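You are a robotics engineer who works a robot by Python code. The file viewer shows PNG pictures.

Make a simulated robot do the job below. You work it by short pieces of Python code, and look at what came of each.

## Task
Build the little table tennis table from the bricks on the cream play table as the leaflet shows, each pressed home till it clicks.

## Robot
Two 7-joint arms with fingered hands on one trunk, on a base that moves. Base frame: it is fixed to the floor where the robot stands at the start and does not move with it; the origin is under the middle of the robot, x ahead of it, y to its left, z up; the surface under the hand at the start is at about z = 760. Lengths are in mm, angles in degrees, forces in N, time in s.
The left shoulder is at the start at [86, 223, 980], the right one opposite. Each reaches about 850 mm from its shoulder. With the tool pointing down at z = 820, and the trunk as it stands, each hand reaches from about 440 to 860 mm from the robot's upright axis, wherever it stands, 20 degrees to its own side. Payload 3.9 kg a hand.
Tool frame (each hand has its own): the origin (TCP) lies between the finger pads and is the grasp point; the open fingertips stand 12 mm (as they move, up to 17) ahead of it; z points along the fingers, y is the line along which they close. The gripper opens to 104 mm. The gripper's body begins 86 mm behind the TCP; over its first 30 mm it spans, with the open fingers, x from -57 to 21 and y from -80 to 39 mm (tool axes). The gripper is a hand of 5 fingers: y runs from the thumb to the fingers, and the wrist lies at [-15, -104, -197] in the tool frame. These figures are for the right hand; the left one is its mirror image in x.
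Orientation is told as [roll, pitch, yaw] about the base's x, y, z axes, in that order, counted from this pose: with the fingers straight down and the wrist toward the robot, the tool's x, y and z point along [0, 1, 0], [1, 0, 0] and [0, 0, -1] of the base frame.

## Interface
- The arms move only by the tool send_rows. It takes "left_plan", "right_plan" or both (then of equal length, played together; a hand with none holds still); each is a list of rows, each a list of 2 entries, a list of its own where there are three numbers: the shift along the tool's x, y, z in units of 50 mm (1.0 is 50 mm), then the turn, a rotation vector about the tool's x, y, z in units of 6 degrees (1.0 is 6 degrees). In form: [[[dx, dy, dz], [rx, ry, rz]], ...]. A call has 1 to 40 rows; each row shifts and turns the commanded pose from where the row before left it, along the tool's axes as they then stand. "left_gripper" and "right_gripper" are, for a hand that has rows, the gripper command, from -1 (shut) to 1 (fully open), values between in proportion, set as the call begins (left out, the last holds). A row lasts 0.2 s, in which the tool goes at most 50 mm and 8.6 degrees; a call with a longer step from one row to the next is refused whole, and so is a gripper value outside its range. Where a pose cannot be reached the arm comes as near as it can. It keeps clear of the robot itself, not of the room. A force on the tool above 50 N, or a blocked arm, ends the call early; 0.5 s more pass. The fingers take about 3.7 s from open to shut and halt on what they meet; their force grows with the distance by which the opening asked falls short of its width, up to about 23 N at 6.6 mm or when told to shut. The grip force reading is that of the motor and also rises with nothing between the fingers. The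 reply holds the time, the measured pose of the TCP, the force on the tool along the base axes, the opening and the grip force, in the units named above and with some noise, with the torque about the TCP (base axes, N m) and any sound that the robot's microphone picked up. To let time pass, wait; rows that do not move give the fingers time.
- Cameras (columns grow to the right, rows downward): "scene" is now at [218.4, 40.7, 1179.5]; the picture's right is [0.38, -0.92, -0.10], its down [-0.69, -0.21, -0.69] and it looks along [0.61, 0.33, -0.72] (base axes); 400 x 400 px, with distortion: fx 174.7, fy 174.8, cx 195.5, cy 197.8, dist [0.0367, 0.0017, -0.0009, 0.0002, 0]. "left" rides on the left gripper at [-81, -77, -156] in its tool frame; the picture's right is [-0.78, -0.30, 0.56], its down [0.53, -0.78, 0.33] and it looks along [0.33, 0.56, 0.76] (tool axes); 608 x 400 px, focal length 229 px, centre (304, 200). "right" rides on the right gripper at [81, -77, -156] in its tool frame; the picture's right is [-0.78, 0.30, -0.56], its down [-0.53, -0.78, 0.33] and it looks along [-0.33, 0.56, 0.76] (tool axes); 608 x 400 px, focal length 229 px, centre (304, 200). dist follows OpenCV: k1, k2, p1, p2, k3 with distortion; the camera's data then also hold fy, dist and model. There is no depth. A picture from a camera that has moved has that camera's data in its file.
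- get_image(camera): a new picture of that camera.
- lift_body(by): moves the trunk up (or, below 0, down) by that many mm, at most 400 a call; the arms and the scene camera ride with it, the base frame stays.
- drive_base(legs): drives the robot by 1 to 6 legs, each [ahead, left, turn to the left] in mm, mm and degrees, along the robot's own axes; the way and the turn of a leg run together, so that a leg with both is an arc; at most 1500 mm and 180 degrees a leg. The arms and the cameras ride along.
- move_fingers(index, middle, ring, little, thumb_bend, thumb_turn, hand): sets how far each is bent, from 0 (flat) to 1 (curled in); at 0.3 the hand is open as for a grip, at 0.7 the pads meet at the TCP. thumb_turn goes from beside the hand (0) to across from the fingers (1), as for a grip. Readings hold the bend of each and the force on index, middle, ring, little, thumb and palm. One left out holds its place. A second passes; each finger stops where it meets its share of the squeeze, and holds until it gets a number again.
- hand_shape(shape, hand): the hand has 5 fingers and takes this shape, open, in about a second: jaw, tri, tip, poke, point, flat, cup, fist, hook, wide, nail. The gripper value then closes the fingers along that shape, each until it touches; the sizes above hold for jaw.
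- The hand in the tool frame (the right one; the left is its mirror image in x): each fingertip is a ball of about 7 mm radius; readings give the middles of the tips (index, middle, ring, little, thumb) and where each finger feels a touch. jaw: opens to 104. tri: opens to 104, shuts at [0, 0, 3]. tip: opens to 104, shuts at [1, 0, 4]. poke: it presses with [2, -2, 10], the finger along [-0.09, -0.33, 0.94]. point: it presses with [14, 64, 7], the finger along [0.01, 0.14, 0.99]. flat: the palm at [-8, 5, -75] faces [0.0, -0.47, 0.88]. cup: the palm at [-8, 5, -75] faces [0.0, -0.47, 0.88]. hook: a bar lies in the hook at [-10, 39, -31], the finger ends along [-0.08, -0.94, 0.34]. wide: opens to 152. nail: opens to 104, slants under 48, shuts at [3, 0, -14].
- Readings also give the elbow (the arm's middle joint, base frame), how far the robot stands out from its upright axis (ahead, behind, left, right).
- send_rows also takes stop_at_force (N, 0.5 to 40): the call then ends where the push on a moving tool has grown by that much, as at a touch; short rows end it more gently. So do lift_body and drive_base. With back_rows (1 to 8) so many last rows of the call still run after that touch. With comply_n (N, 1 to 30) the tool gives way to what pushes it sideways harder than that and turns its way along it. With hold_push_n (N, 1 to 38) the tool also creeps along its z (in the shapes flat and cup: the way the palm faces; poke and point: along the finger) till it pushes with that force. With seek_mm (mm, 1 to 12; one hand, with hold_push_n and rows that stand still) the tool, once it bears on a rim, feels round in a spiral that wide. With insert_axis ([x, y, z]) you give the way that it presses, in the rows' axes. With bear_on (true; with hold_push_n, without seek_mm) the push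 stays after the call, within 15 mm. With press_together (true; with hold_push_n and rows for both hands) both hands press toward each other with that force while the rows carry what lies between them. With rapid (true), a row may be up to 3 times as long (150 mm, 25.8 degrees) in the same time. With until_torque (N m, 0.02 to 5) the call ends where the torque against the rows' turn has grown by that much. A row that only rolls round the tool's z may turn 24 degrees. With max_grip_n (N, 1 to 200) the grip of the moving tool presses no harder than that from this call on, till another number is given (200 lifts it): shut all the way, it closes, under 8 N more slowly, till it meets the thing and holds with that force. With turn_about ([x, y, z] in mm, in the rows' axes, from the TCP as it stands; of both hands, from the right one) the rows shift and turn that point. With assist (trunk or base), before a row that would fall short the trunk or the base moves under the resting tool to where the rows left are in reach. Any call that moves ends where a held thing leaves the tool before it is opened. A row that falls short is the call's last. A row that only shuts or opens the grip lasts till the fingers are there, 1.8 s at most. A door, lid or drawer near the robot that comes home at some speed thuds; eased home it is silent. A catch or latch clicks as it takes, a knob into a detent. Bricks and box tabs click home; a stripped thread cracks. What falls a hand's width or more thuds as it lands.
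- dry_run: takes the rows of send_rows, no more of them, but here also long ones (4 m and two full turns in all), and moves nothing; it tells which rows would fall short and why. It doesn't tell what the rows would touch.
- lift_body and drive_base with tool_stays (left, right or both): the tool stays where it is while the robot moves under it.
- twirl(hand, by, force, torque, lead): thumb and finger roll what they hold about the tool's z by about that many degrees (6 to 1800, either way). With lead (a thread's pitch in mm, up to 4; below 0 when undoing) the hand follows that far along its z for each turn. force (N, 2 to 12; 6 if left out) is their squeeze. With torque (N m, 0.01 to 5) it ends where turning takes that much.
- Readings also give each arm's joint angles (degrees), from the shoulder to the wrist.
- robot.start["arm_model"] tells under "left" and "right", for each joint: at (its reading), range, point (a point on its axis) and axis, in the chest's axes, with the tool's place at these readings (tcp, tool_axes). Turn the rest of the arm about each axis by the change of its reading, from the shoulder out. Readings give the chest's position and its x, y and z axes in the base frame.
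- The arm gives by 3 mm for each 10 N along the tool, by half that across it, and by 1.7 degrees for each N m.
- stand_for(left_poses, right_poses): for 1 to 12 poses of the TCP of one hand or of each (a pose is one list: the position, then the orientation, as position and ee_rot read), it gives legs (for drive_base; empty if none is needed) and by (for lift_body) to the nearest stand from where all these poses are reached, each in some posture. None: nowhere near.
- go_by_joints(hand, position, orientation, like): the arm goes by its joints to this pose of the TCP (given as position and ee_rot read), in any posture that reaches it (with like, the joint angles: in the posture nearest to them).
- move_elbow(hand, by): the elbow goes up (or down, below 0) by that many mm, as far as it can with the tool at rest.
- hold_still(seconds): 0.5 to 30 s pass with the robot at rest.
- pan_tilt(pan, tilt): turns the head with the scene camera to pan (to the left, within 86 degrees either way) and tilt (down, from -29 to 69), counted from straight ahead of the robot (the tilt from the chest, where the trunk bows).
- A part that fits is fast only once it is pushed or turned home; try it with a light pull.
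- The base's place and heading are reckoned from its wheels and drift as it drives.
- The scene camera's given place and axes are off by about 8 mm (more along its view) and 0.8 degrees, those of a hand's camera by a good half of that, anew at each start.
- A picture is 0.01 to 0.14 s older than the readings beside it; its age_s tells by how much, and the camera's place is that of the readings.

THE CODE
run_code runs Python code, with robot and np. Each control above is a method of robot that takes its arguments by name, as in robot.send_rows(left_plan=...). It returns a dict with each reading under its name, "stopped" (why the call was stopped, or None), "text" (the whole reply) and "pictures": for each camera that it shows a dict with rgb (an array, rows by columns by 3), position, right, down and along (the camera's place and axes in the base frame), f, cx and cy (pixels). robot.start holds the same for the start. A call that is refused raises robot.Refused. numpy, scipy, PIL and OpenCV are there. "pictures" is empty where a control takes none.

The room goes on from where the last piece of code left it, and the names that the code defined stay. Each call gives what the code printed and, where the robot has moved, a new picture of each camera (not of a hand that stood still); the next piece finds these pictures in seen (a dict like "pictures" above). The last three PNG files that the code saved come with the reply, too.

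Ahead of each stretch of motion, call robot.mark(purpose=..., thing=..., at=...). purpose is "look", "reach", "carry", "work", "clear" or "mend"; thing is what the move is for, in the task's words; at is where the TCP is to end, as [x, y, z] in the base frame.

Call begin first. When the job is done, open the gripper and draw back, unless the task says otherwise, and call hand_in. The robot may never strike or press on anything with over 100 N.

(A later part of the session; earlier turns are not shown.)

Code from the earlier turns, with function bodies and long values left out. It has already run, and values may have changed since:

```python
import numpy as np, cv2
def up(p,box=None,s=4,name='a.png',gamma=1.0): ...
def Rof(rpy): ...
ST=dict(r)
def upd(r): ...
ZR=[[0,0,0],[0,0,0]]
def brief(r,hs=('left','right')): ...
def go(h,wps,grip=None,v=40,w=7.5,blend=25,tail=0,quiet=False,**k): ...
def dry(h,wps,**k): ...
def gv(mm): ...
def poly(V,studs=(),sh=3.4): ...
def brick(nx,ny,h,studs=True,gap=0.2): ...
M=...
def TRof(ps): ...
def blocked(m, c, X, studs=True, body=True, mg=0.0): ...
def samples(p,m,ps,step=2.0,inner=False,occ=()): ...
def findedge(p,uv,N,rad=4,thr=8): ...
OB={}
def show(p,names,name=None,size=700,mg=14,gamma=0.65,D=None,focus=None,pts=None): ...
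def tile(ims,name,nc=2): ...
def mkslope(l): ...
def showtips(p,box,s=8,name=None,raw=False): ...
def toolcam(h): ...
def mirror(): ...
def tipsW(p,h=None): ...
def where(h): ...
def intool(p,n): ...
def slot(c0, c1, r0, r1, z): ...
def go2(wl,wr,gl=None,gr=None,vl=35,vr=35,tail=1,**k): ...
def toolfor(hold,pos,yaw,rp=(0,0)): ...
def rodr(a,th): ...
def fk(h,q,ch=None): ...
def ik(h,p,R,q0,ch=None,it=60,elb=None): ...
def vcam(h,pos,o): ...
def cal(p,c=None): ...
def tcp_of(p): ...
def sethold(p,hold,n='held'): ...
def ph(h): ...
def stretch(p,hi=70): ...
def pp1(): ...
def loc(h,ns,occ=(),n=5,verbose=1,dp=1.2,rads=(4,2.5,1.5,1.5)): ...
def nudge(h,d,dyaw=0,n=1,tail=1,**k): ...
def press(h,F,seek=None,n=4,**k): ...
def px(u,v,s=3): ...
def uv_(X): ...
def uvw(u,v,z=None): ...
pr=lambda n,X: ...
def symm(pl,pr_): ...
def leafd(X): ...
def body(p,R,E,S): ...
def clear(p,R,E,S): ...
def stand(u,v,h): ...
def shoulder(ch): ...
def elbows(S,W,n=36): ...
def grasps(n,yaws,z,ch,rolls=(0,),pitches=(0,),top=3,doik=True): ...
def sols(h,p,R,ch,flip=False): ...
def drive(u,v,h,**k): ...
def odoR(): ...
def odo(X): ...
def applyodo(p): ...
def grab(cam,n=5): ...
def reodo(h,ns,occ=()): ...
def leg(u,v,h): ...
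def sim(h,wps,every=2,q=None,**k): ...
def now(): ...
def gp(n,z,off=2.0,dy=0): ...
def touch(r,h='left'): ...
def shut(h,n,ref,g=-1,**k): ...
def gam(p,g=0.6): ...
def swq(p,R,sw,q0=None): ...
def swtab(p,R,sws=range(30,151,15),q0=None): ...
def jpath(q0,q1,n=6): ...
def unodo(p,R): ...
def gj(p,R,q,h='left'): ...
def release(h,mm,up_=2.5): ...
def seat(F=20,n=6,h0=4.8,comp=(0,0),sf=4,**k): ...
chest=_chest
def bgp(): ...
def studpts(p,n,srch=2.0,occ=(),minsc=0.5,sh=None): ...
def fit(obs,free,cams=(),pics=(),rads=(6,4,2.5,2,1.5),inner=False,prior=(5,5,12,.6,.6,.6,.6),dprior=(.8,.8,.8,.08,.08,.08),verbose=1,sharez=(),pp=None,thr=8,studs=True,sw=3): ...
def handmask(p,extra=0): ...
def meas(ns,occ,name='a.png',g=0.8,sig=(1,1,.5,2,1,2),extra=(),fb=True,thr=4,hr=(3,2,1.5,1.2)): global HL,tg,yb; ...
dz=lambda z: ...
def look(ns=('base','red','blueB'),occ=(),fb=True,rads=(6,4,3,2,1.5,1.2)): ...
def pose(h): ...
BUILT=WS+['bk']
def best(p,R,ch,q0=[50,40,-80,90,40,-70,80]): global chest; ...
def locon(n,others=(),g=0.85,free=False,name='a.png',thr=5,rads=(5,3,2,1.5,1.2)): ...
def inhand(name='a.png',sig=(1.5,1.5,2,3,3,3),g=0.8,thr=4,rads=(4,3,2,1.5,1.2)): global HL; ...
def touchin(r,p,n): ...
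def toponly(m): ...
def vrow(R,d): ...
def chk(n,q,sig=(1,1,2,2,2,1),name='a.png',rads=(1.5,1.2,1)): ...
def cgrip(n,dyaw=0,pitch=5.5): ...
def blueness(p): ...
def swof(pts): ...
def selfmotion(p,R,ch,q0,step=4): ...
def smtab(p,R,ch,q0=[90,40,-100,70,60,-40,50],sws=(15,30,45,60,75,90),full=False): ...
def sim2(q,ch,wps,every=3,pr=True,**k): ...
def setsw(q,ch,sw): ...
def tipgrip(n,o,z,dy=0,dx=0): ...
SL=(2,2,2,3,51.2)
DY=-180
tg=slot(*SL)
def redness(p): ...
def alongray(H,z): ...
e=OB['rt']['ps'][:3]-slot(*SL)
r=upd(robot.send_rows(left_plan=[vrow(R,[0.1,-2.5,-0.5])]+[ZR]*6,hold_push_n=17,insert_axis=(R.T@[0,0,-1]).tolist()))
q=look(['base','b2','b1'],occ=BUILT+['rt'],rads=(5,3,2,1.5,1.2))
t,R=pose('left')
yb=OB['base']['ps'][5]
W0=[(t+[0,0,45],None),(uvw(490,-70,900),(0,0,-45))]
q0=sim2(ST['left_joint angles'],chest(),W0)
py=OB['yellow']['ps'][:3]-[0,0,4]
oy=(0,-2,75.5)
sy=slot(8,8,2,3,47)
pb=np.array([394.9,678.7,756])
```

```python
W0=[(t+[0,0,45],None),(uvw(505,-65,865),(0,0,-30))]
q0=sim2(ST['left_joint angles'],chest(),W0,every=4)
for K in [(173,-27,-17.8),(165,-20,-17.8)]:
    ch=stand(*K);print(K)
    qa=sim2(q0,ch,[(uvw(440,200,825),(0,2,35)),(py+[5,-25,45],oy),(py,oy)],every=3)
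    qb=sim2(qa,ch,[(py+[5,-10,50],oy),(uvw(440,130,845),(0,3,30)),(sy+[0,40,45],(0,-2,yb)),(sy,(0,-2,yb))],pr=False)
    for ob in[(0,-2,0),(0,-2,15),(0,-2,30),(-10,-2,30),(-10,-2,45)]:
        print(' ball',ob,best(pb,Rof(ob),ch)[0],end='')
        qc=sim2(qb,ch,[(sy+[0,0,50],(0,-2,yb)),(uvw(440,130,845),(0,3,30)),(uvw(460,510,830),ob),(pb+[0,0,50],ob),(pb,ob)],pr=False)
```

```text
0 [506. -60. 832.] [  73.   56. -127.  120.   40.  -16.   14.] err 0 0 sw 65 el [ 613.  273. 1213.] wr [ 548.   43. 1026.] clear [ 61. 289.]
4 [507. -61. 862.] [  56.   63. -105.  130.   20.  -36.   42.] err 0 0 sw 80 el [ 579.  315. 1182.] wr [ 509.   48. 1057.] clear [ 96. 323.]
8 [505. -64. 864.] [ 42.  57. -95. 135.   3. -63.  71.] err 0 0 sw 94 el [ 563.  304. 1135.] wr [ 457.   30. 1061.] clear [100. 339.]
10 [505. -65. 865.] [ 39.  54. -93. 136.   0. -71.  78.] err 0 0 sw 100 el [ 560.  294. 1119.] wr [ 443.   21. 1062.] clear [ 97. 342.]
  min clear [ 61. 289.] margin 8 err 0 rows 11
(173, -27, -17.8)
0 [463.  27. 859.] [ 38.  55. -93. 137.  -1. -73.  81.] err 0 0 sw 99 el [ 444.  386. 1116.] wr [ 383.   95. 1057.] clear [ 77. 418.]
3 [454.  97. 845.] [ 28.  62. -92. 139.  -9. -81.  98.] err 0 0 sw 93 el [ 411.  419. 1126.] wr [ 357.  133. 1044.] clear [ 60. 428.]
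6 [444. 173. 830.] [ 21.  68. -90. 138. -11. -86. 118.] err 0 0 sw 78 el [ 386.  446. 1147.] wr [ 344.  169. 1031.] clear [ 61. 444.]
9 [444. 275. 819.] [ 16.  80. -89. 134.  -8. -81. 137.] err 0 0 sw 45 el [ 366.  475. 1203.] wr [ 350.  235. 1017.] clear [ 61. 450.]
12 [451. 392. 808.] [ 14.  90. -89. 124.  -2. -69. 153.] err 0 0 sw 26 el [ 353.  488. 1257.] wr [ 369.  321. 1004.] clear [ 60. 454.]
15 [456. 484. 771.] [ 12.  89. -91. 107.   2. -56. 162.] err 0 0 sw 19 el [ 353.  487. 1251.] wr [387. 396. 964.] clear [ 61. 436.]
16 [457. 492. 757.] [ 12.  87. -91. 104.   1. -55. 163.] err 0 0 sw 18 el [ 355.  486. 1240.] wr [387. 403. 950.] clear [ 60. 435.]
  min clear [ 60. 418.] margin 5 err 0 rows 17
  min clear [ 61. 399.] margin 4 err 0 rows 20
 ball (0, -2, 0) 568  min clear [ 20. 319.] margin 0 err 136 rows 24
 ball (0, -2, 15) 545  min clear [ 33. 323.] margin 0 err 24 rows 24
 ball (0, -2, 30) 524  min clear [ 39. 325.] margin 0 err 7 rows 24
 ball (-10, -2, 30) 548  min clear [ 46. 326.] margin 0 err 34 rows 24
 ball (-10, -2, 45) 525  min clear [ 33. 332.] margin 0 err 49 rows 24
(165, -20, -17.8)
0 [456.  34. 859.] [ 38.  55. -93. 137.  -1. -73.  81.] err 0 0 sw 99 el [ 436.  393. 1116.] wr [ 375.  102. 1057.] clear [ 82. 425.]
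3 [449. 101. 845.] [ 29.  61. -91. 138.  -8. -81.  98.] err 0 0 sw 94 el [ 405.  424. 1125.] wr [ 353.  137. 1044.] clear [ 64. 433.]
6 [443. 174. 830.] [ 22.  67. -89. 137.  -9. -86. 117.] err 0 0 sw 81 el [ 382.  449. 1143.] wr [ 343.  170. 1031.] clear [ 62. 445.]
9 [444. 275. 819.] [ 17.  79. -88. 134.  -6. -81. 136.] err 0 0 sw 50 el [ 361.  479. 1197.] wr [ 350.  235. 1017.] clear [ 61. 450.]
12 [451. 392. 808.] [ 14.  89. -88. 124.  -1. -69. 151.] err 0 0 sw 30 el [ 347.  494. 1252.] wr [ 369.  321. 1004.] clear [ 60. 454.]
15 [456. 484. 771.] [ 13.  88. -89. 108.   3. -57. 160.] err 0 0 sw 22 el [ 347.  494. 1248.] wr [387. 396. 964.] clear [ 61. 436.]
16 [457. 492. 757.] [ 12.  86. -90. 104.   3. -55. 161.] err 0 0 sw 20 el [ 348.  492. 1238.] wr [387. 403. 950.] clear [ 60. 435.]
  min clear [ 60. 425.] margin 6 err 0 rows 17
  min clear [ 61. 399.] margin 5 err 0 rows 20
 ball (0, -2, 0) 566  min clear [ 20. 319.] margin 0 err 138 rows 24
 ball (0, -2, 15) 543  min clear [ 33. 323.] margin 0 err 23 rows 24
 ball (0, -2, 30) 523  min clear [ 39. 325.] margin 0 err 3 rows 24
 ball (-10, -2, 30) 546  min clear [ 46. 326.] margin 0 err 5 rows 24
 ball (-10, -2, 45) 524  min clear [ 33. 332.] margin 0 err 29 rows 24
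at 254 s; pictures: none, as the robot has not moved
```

```python
robot.mark(purpose='clear',thing='red 1x2 tile',at=unodo(W0[-1][0],R)[0].tolist())
r=go('left',W0,grip=gv(14),quiet=True);now()
q=look(['base','b2','b1','nt'],occ=BUILT,rads=(5,3,2,1.5,1.2));sl=OB['rt'].pop('slot');chk('rt',q,sig=(.1,.1,2,1,1,1),name='b.png');OB['rt']['slot']=sl
robot.mark(purpose='reach',thing='yellow 1x2 tile',at=unodo(py,R)[0].tolist())
r=drive(170,-22,-17.8)
p=reodo('left',['base','b2','b1'],BUILT);now();show(p,['base','b1','b2','nt','rt'],'a.png',D=p['D'])
W=[(uvw(440,200,828),(0,2,35)),(py+[5,-25,48],oy),(py+[0,0,22],oy)];qa=sim2(ST['left_joint angles'],chest(),W,pr=False);dr=dry('left',W)
```

```text
tcp [502.7  76.8 858. ] [  0.2  -0.  -29.9] uv [504. -64. 858.] elbow uv [ 557.  295. 1115.] clear [ 96. 345.] chest z 1279.8
l base 137 0.10 0.89; l base* 15 0.10 1.00; l b2 90 0.13 0.94; l b2* 16 0.07 1.00; l b1 125 0.11 0.95; l b1* 9 0.12 0.94; l nt 68 0.42 0.60; l nt* 4 0.11 1.00
base [516.25  28.86 760.96   0.     0.    -0.63] sd [2.01 2.03 0.15]
pic left [ 0.29  0.26  0.14 -0.04  0.1   0.01] sd [2.   2.   0.1  0.03 0.04 0.15]
l rt 21 0.23 1.00
rt [500.8   85.21 819.23  -0.61  -0.71  -1.02] sd [0.1  0.08 0.42 0.94 0.96 0.59]
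ERR [ -0.06   0.18   0.67  -0.61  -0.71 179.61]
leg [-52.4  15.   11. ]
t 258.7 stopped: None
left [431.3, 149.6, 858.4] [0.1, -0.1, -18.9] F [-0.1, -1.0, -0.1] T [-0.03, -0.01, -0.02] gap 15.2 gf 0.0 ff [0.0, 0.0, 0.0, 0.1, 0.0, 0.0]
   tips [[-2.7, 14.7, -14.9], [7.2, -2.6, -46.2], [24.5, -7.6, -55.5], [35.6, -8.7, -62.1], [-2.4, -15.8, -14.7]] 
   q [37.3, 54.1, -92.7, 135.6, -1.1, -71.4, 77.8] elbow [317.5, 492.5, 1114.3]
base uv [167. -27.   0.] -17.5 [134.4, 21.6, 1278.7] [-393.0, -2.0]
l base 128 0.09 0.96; l base* 21 0.12 0.98; l b2 81 0.14 0.88; l b2* 12 0.10 1.00; l b1 96 0.15 0.88; l b1* 13 0.07 0.92
pic left [ 3.74 -0.55  1.91 -0.01  0.14 -0.23] sd [0.21 0.24 0.17 0.04 0.05 0.03]
ODO [ 4.09  2.33 -0.28]
tcp [433.8 151.8 857.8] [  0.1   0.1 -19. ] uv [459.  27. 858.] elbow uv [ 448.  388. 1114.] clear [ 81. 423.] chest z 1278.7
  min clear [ 62. 424.] margin 6 err 0 rows 17
every row is in reach
left fingertips at the last pose, as now bent (base frame): [[309.0, 608.0, 795.0], [293.0, 592.0, 828.0], [276.0, 592.0, 835.0], [265.0, 594.0, 842.0], [301.0, 579.0, 795.0]]
at 259 s; pictures: scene, right, left, b.png, a.png
```

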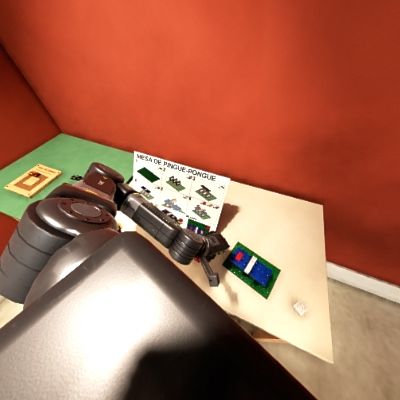

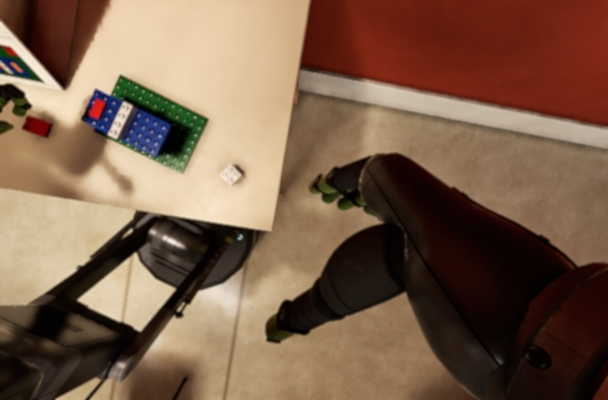

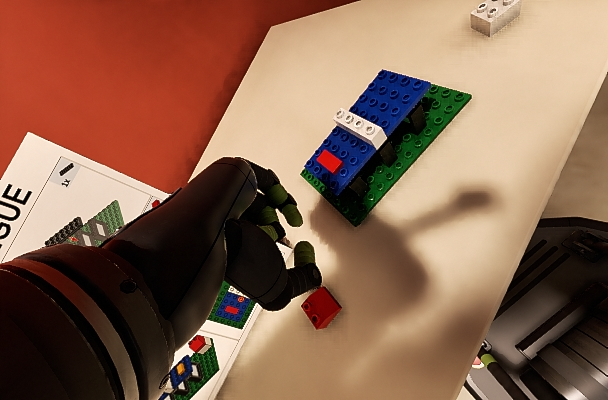

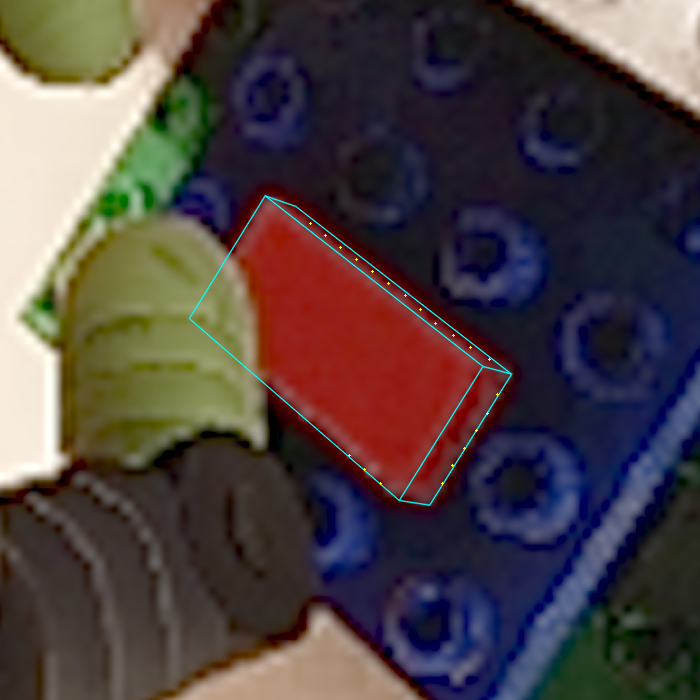

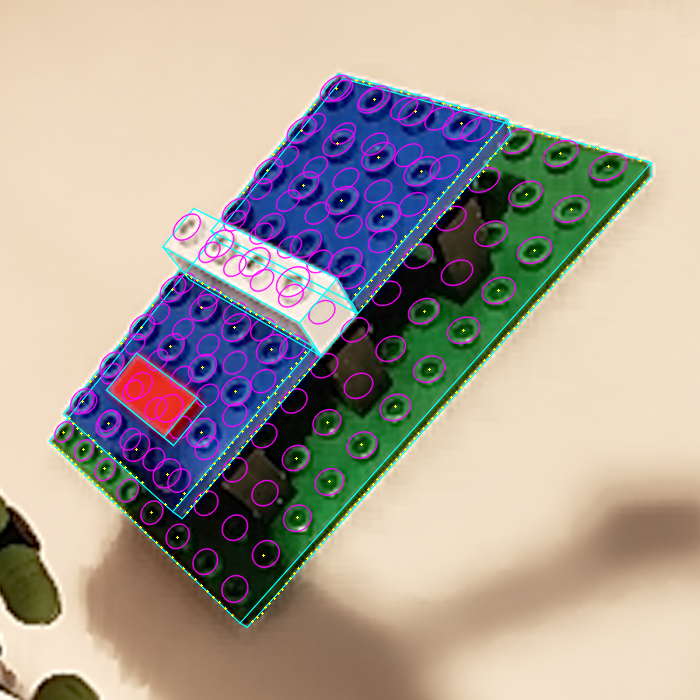

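```python
PS_slope=[p]
r=go('left',W,grip=gv(37),tail=1);now()
q=locon('yellow',free=True,rads=(8,6,4,3,2,1.5,1.2));PB=[q]
```

```text
t 263.2 stopped: None
left [304.3, 593.3, 782.0] [-0.2, -1.9, 75.7] F [1.0, 0.5, -0.4] T [-0.03, 0.0, 0.0] gap 36.7 gf 0.1 ff [0.1, 0.0, 0.0, 0.0, 0.0, 0.0]
   tips [[-1.8, 25.6, -13.9], [7.2, -2.6, -46.2], [24.5, -7.6, -55.5], [35.6, -8.7, -62.1], [-2.3, -26.3, -15.1]] 
   q [7.3, 90.1, -84.1, 109.2, 2.7, -57.0, 160.7] elbow [195.7, 575.0, 1260.3]
  >> left joints allow a turn about the tool's z of: [60.0, -60.0]
tcp [311.  596.9 781. ] [-0.3 -2.  75.7] uv [463. 489. 781.] elbow uv [ 354.  502. 1260.] clear [ 63. 429.] chest z 1279.4
l yellow 24 0.06 0.96
yellow [309.47 596.31 760.96   0.     0.    74.84] sd [2.58 2.59 0.61]
pic left [0.01 0.01 0.28 0.01 0.   0.  ] sd [2.5  2.5  0.88 0.1  0.1  0.25]
tips in part frame [[26.2, -2.7, 35.1], [-25.7, -4.0, 34.5]]
at 263 s; pictures: scene, left, a.png
```

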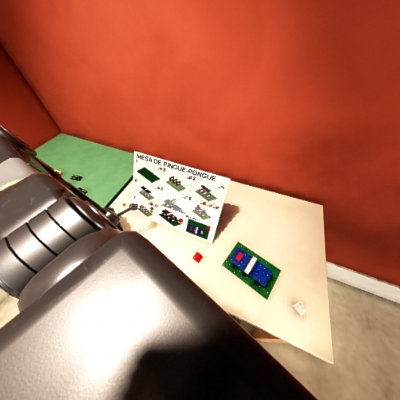

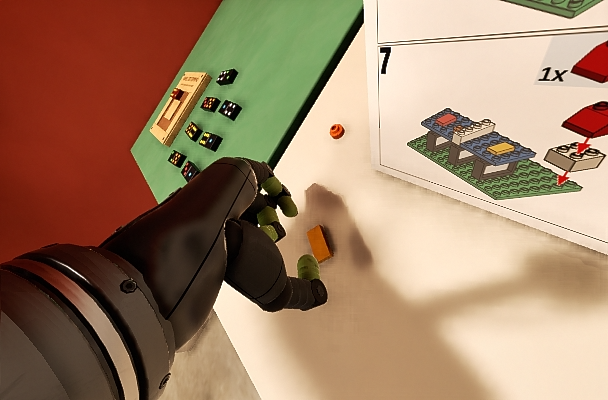

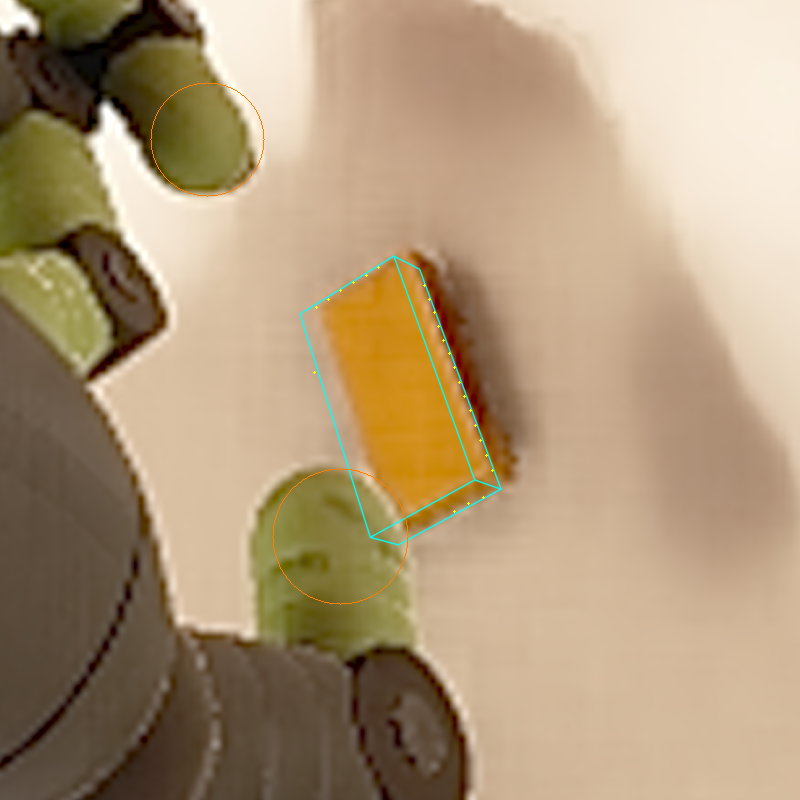

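```python
tb,Rb=TRof(OB['yellow']['ps']);OB['yellow']['ps'][:3]+=Rb@[-0.3,-3,0];OB['yellow']['inner']=True
q=locon('yellow',free=True,rads=(2,1.5,1.2),name='b.png');PB=[q]
oy=(0,-1.5,OB['yellow']['ps'][5]);py=tipgrip('yellow',oy,10.0)
r=go('left',[(py+[0,0,4],oy)],v=10,tail=1,quiet=True)
q=locon('yellow',free=True,rads=(2.5,2,1.5,1.2));PB.append(q);up(PB[0],(317,111,357,151),18,'c.png',0.8)
```

```text
l yellow 47 0.09 0.94
yellow [311.96 595.56 760.96   0.     0.    74.6 ] sd [2.57 2.56 0.5 ]
pic left [ 0.03  0.02  0.2  -0.    0.01  0.  ] sd [2.5  2.5  0.71 0.1  0.1  0.25]
tips in part frame [[26.2, 0.0, 35.0], [-25.6, -1.5, 34.5]]
l yellow 51 0.09 0.92
yellow [310.34 595.22 760.96   0.     0.    74.85] sd [2.56 2.56 0.44]
pic left [ 0.05  0.01 -0.17 -0.    0.    0.  ] sd [2.5  2.5  0.66 0.1  0.1  0.25]
tips in part frame [[27.0, 1.9, 13.6], [-25.0, 1.7, 13.4]]
at 265 s; pictures: scene, left, b.png, a.png, c.png
```

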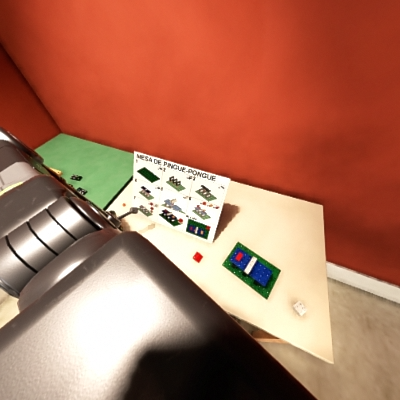

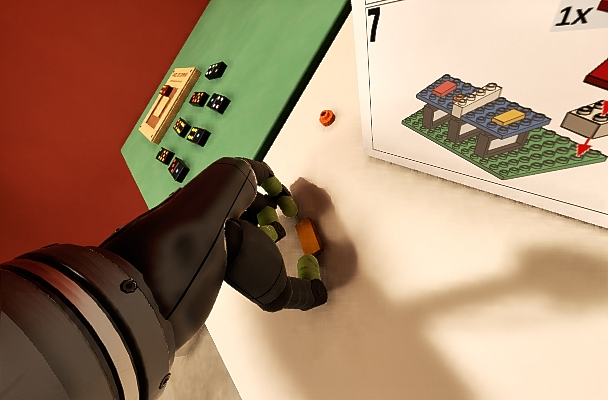

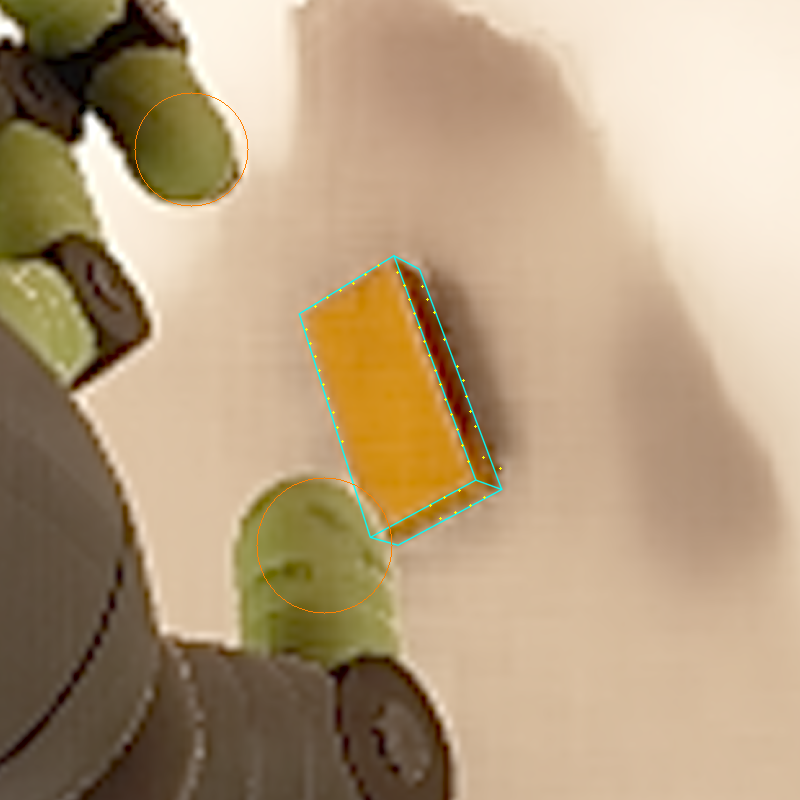

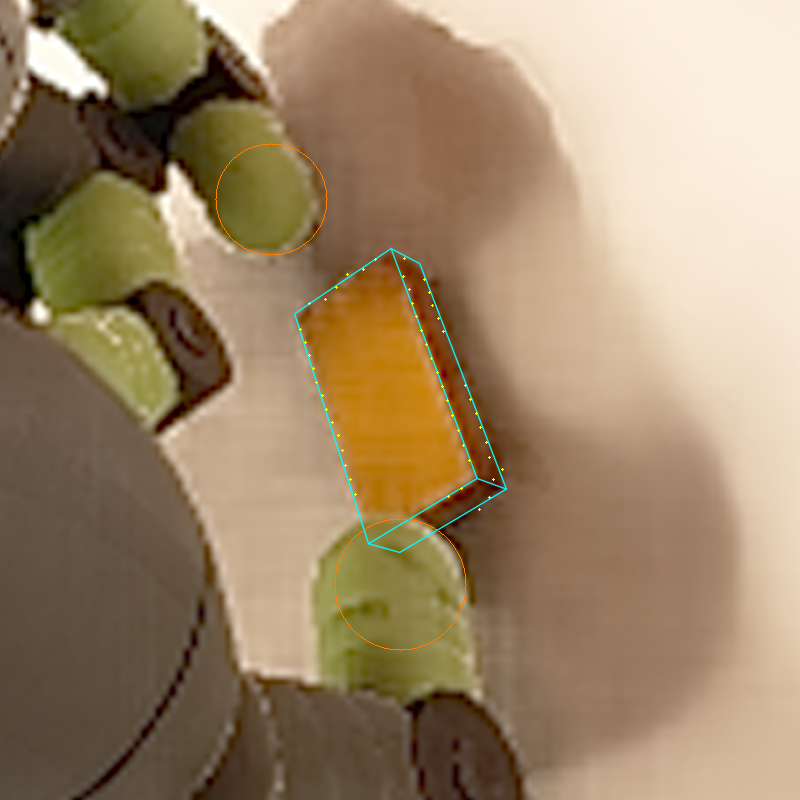

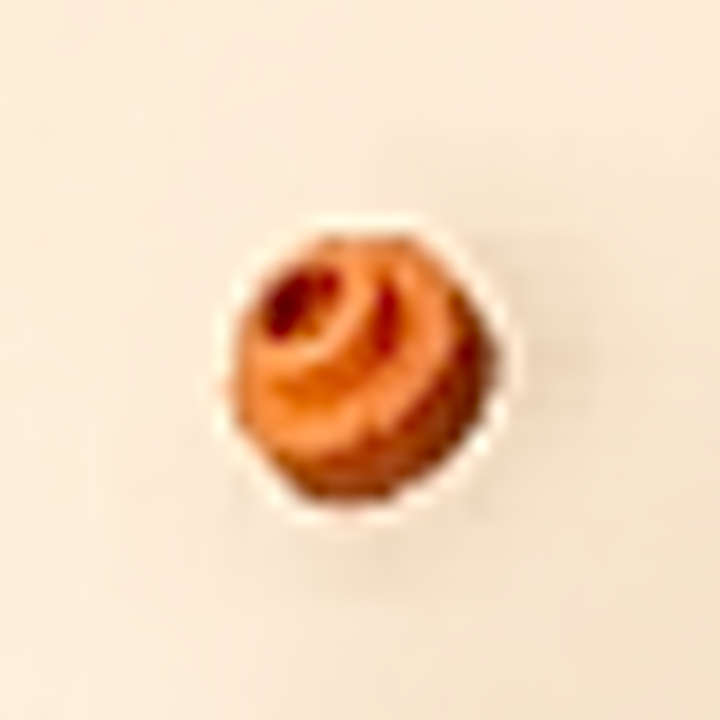

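```python
oy=(0,-1.5,OB['yellow']['ps'][5]);py=tipgrip('yellow',oy,9.7,dy=0.5)
r=go('left',[(py,oy)],v=3,tail=1,quiet=True,grip=gv(33))
q=locon('yellow',free=True,rads=(2.5,2,1.5,1.2));tb,Rb=TRof(OB['yellow']['ps']);tt=(tipsW(q)[[0,4]]-tb)@Rb
if 8.5<tt[:,2].mean()<10.8 and abs(tt[:,1].mean()-0.5)<1.5:
    r=upd(robot.send_rows(left_plan=[ZR],left_gripper=-1,max_grip_n=10));brief(r,['left'])
    q=locon('yellow',free=True,rads=(2.5,2,1.5,1.2));print(touchin(r,q,'yellow'))
```

```text
l yellow 46 0.15 0.91
yellow [311.77 595.89 760.96   0.     0.    74.87] sd [2.57 2.61 0.48]
pic left [ 0.06  0.01  0.13  0.   -0.01  0.  ] sd [2.5  2.5  0.81 0.1  0.1  0.25]
tips in part frame [[22.5, -0.1, 10.2], [-23.8, 0.8, 9.4]]
t 266.7 stopped: None
left [302.7, 594.4, 758.1] [-0.2, -1.6, 74.7] F [0.7, -0.9, 1.7] T [0.0, -0.01, 0.0] gap 26.5 gf 9.8 ff [9.0, 0.1, 0.1, 0.0, 9.5, 0.1]
   tips [[-1.8, 20.1, -14.1], [9.1, -2.4, -52.0], [24.8, -7.5, -60.2], [35.7, -8.5, -65.6], [-2.2, -22.2, -15.1]] 
   q [6.5, 86.2, -84.4, 104.4, 1.1, -55.6, 161.1] elbow [198.9, 566.4, 1238.4]
  >> left_mean force: [0.04, -0.32, 0.94]
  >> left_touch: [[1.4, 15.5, -7.5], -, -, -, [1.5, -16.0, -7.3]]
  >> right_mean force: [-0.01, 0.24, -0.31]
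  >> left joints allow a turn about the tool's z of: [60.0, -70.0]
l yellow 43 0.14 0.93
yellow [309.89 594.8  760.96   0.     0.    75.24] sd [2.57 2.6  0.48]
pic left [ 0.06  0.01 -0.57 -0.01 -0.01  0.  ] sd [2.5  2.5  0.79 0.1  0.1  0.25]
tips in part frame [[20.5, 0.2, 10.2], [-21.8, 0.3, 10.0]]
[[16.1, 3.5, 3.4], None, None, None, [-15.4, 4.0, 2.4]]
at 267 s; pictures: scene, left, a.png
```

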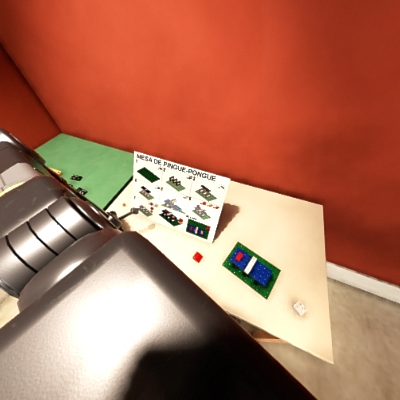

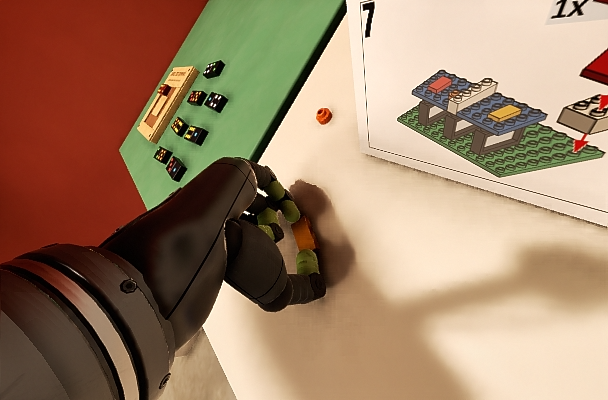

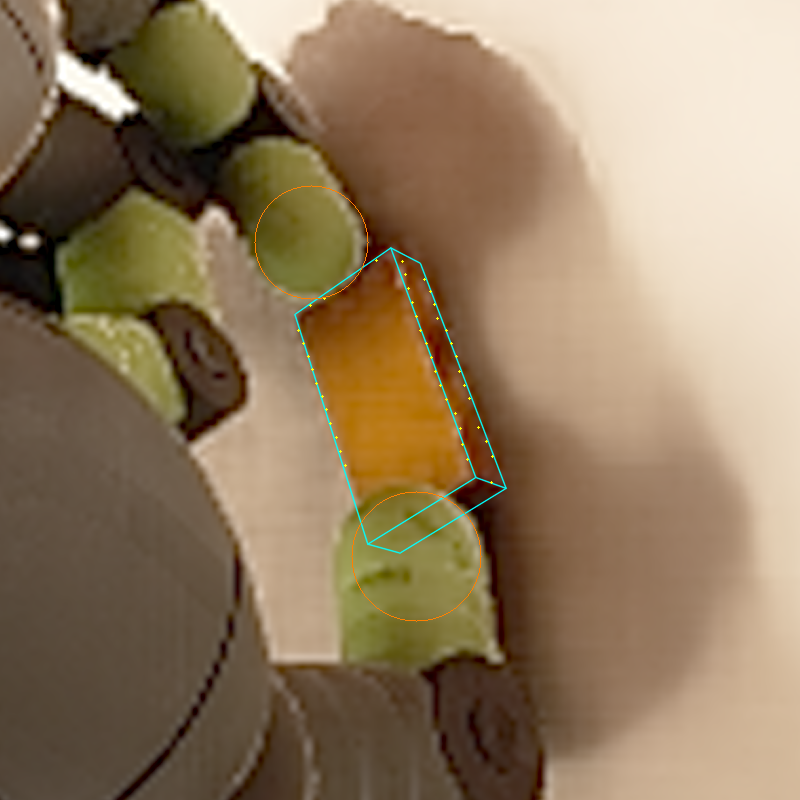

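```python
OB['held'].update(m=M['tile'],ps=OB['yellow']['ps'].copy(),inner=True);HL=intool(q,'held');ph(HL)
SL=(8,8,2,3,51.2);DY=0;tg=slot(*SL);yb=OB['base']['ps'][5];p1,R1=toolfor(HL,tg,yb+DY)
t,R=pose('left');robot.mark(purpose='carry',thing='yellow 1x2 tile',at=unodo(p1,R1)[0].tolist())
r=go('left',[(t+[0,0,24],None)],v=7,blend=0)
p=inhand(sig=(1.5,1.5,.6,4,2,3),g=0.8,rads=(3,2,1.5,1.2))
p1,R1=toolfor(HL,tg+[0,0,18],yb+DY);t,R=pose('left')
W=[(t+[3,-12,30],None),(uvw(440,130,845),(0,3,30)),(p1+[0,50,30],R1),(p1+[0,0,22],R1),(p1,R1)];sim2(ST['left_joint angles'],chest(),W,pr=False);dr=dry('left',W,v=30)
```

```text
in tool [-2.26 -0.64 -4.49] obj rpy at tool ref [0.08 1.55 0.72]
t 268.3 stopped: None
left [302.9, 591.6, 780.2] [-0.1, -1.8, 74.5] F [-0.1, -0.2, -0.3] T [0.0, -0.02, 0.0] gap 26.4 gf 9.8 ff [8.6, 0.0, 0.1, 0.1, 8.7, 0.0]
   tips [[-1.8, 20.1, -14.1], [9.2, -2.1, -58.9], [24.5, -4.8, -65.6], [37.4, -5.7, -70.5], [-2.2, -22.2, -15.1]] 
   q [6.6, 90.0, -83.9, 108.9, 1.9, -56.3, 160.5] elbow [197.5, 569.4, 1259.5]
  >> left_touch: [[2.2, 14.8, -8.3], -, -, -, [0.5, -15.9, -7.5]]
  >> left joints allow a turn about the tool's z of: [60.0, -60.0]
l held 53 0.07 0.96
held [309.79 593.49 782.7    0.73   0.7   76.61] sd [0.19 0.38 0.48 0.82 0.86 0.44]
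in tool [-2.31 -0.88 -4.53] obj rpy at tool ref [0.97 2.22 2.05]
  min clear [ 60. 395.] margin 5 err 0 rows 19
every row is in reach
left fingertips at the last pose, as now bent (base frame): [[519.0, -12.0, 847.0], [496.0, 1.0, 891.0], [493.0, 17.0, 898.0], [493.0, 29.0, 903.0], [477.0, -10.0, 847.0]]
at 268 s; pictures: scene, left, a.png
```

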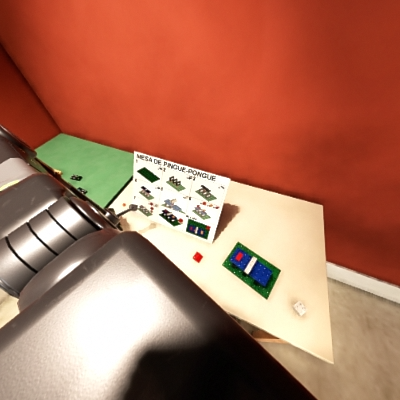

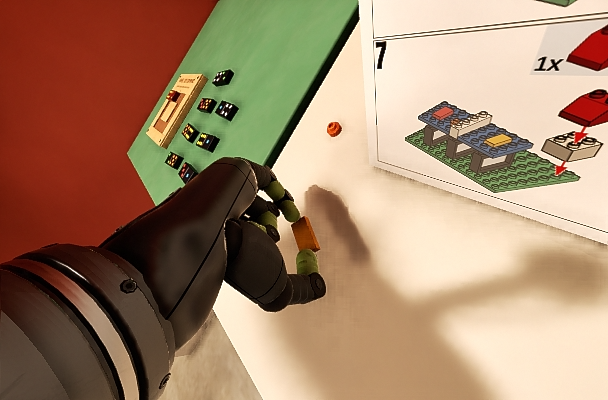

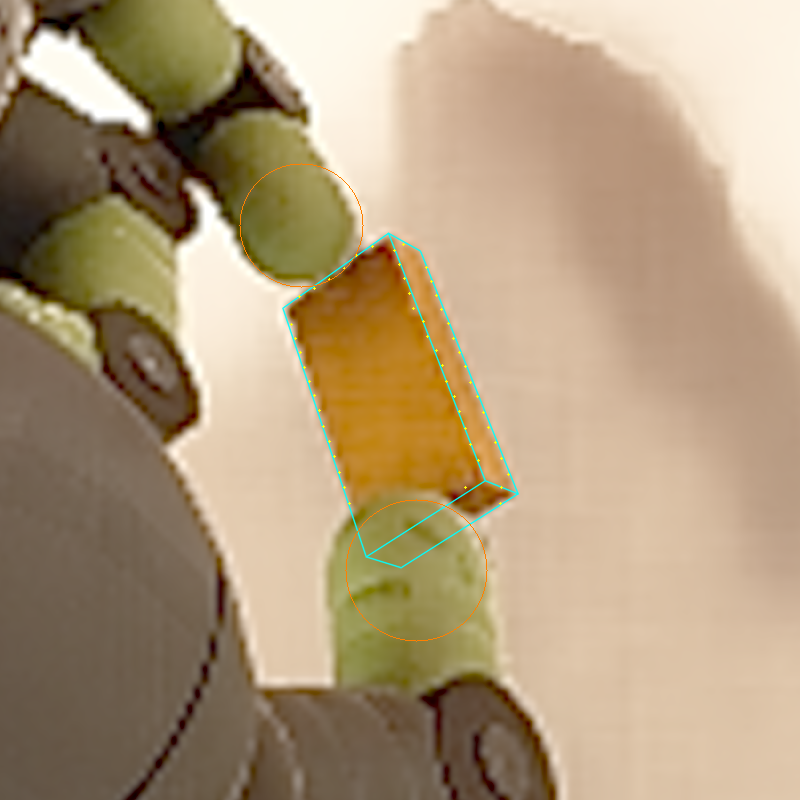

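```python
r=go('left',W,v=30,tail=1);now()
p=meas(['base','b2'],BUILT,g=0.8,sig=(1.5,1.5,.3,2,1,3))
```

```text
t 274.5 stopped: None
left [500.4, -10.6, 832.1] [-1.1, -2.0, -2.1] F [-1.6, -0.2, -0.9] T [0.01, -0.01, -0.02] gap 25.9 gf 10.3 ff [9.1, 0.0, 0.1, 0.1, 9.2, 0.0]
   tips [[-3.1, 19.6, -14.2], [9.2, -2.1, -58.9], [24.5, -4.8, -65.6], [37.4, -5.7, -70.5], [-1.0, -22.3, -15.0]] 
   q [39.4, 17.7, -89.2, 109.1, 0.7, -90.3, 89.6] elbow [386.3, 319.3, 1034.1]
  >> left_touch: [[1.7, 15.3, -8.3], -, -, -, [2.8, -16.2, -6.9]]
  >> left joints allow a turn about the tool's z of: [90.0, -40.0]
tcp [503.6  -6.6 832.1] [-1.1 -2.  -2.3] uv [ 483. -144.  832.] elbow uv [ 465.  203. 1034.] clear [136. 402.] chest z 1279.6
l base 127 0.21 0.77; l base* 18 0.19 0.83; l b2 94 0.20 0.94; l b2* 4 0.35 0.75
base [518.25  29.4  760.96   0.     0.    -0.86] sd [2.03 2.03 0.15]
pic left [ 0.15  0.2   2.87 -0.08  0.37  0.  ] sd [2.   2.   0.2  0.05 0.05 0.15]
l held 53 0.16 0.91
held [501.25  -8.62 839.05  -0.34  -0.1   -4.36] sd [0.23 0.17 0.29 0.81 0.8  0.53]
in tool [-2.19 -1.3  -4.77] obj rpy at tool ref [ 0.8   1.58 -2.09]
ERR [-0.39  1.73 20.49 -0.34 -0.1  -3.51]
at 275 s; pictures: scene, left, a.png
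```

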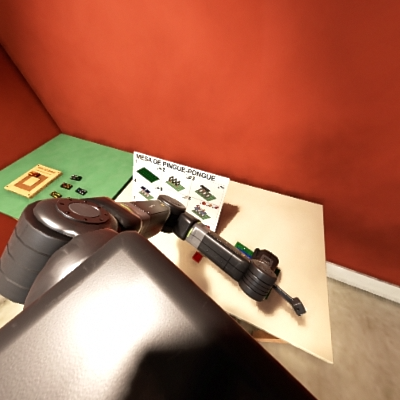

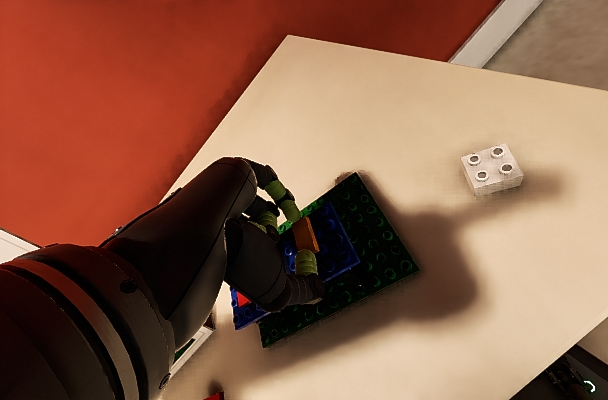

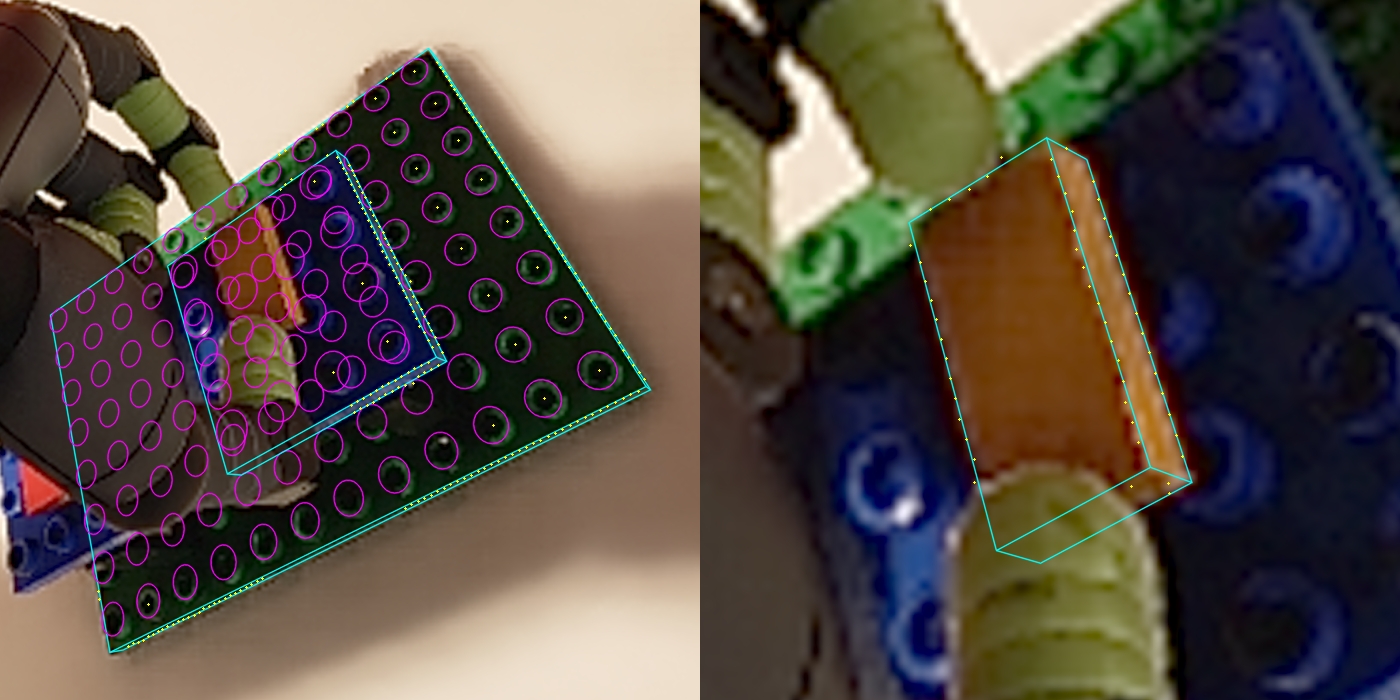

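```python
HL=alongray(HL,-4.4)
p1,R1=toolfor(HL,tg+[0,0,6.5],yb+DY)
r=go('left',[(p1,R1)],v=6,tail=1,quiet=True);print(r['left_ft_force'],r['left_finger forces'],touch(r))
p=meas(['base','b2','b1'],BUILT,g=0.8,sig=(1.5,1.5,.2,1,.5,3))
```

```text
[-0.3, 1.1, 1.5] [9.7, 0.0, 0.0, 0.0, 10.2, 0.0] [[1.7, 16.0, -8.1], None, None, None, [2.8, -16.3, -6.5]]
l base 127 0.41 0.55; l base* 21 0.32 0.64; l b2 86 0.16 0.99; l b2* 3 0.70 0.50; l b1 35 0.06 1.00; l b1* 2 0.40 0.50
base [517.54  27.78 760.96   0.     0.    -0.72] sd [2.03 2.02 0.15]
pic left [ 0.17  0.21  1.43 -0.25  0.21  0.  ] sd [2.   2.   0.17 0.04 0.05 0.15]
l held 53 0.16 0.70
held [501.11 -11.46 824.16  -0.15  -0.07  -2.13] sd [0.18 0.13 0.19 0.82 0.47 0.48]
in tool [-1.8  -0.95 -4.46] obj rpy at tool ref [ 0.34  1.62 -3.14]
ERR [ 0.07  0.55  5.6  -0.15 -0.07 -1.41]
at 276 s; pictures: scene, left, a.png
```

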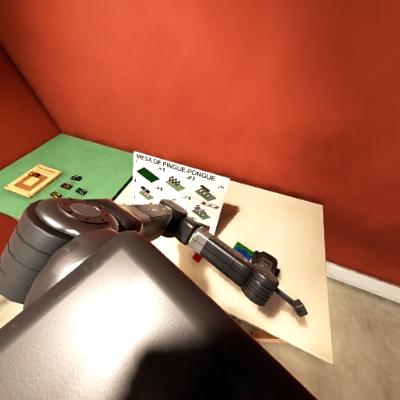

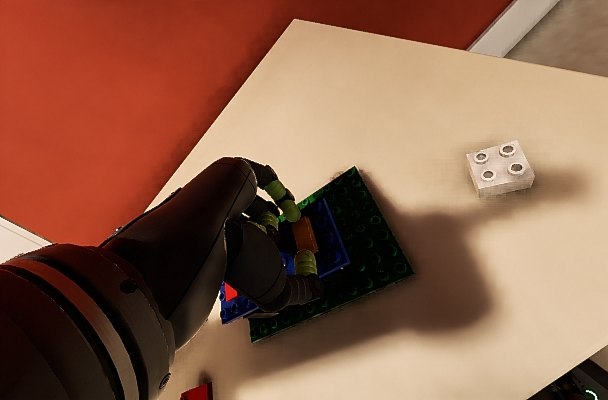

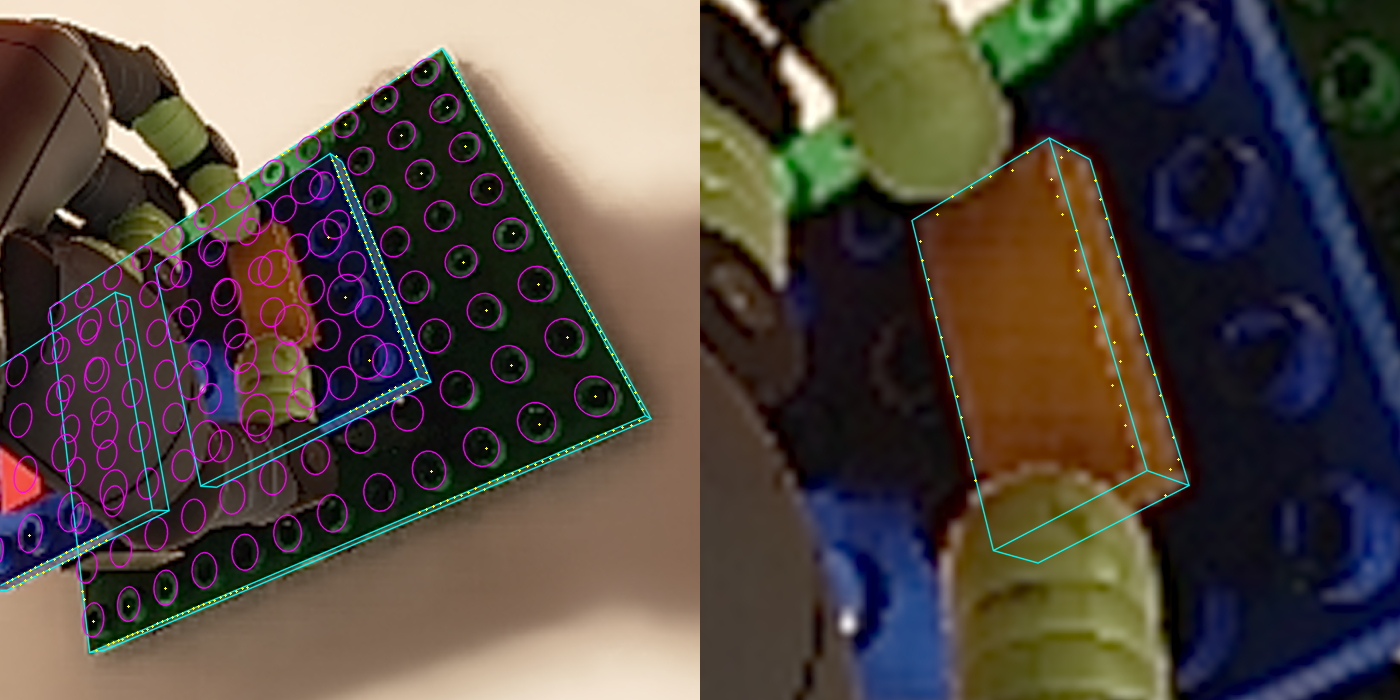

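```python
t,R=pose('left');robot.mark(purpose='work',thing='yellow 1x2 tile',at=unodo(t-[0,0,5],R)[0].tolist())
def vrow(R,d,dyaw=0):return [(R.T@np.array(d,float)/50).tolist(),(R.T@np.array([0,0,dyaw/6.])).tolist()]
r=upd(robot.send_rows(left_plan=[vrow(R,[-0.3,-0.8,0],1.4)]+[ZR]*5,hold_push_n=8,insert_axis=(R.T@[0,0,-1]).tolist()));brief(r,['left'])
p=meas(['base','b2','b1'],BUILT,g=0.8,sig=(1.5,1.5,.3,2,1,3))
```

```text
t 277.1 stopped: None
left [500.3, -10.9, 815.5] [-0.6, -1.8, 2.7] F [-1.7, 1.3, 7.8] T [-0.03, 0.09, -0.02] gap 26.8 gf 10.2 ff [12.2, 0.0, 0.0, 0.0, 15.9, 0.0]
   tips [[-3.1, 19.6, -14.2], [9.2, -2.1, -58.9], [24.5, -4.8, -65.6], [37.4, -5.7, -70.5], [-1.0, -22.3, -15.0]] 
   q [37.0, 15.1, -88.7, 104.6, -1.5, -91.8, 92.6] elbow [380.0, 303.9, 1022.0]
  >> left_mean force: [-0.49, 1.37, 4.91]
  >> left_touch: [[1.7, 16.5, -8.5], -, -, -, [0.8, -17.6, -7.9]]
  >> right_mean force: [0.01, -0.05, 0.49]
  >> left joints allow a turn about the tool's z of: [100.0, -50.0]
l base 124 0.22 0.91; l base* 20 0.32 0.57; l b2 87 0.16 0.95; l b2* 2 0.21 0.75; l b1 32 0.14 0.94
base [518.66  30.19 760.96   0.     0.    -0.65] sd [2.03 2.03 0.15]
pic left [0.21 0.2  3.28 0.03 0.35 0.  ] sd [2.   2.   0.18 0.06 0.05 0.15]
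l held 50 0.07 0.96
held [501.55 -10.19 821.73  -0.49   0.16   0.31] sd [0.23 0.18 0.28 0.7  0.8  0.51]
in tool [-1.96 -0.43 -4.42] obj rpy at tool ref [-0.08  1.61 -2.23]
ERR [-0.65 -0.56  3.17 -0.49  0.16  0.96]
at 277 s; pictures: scene, left, a.png
```

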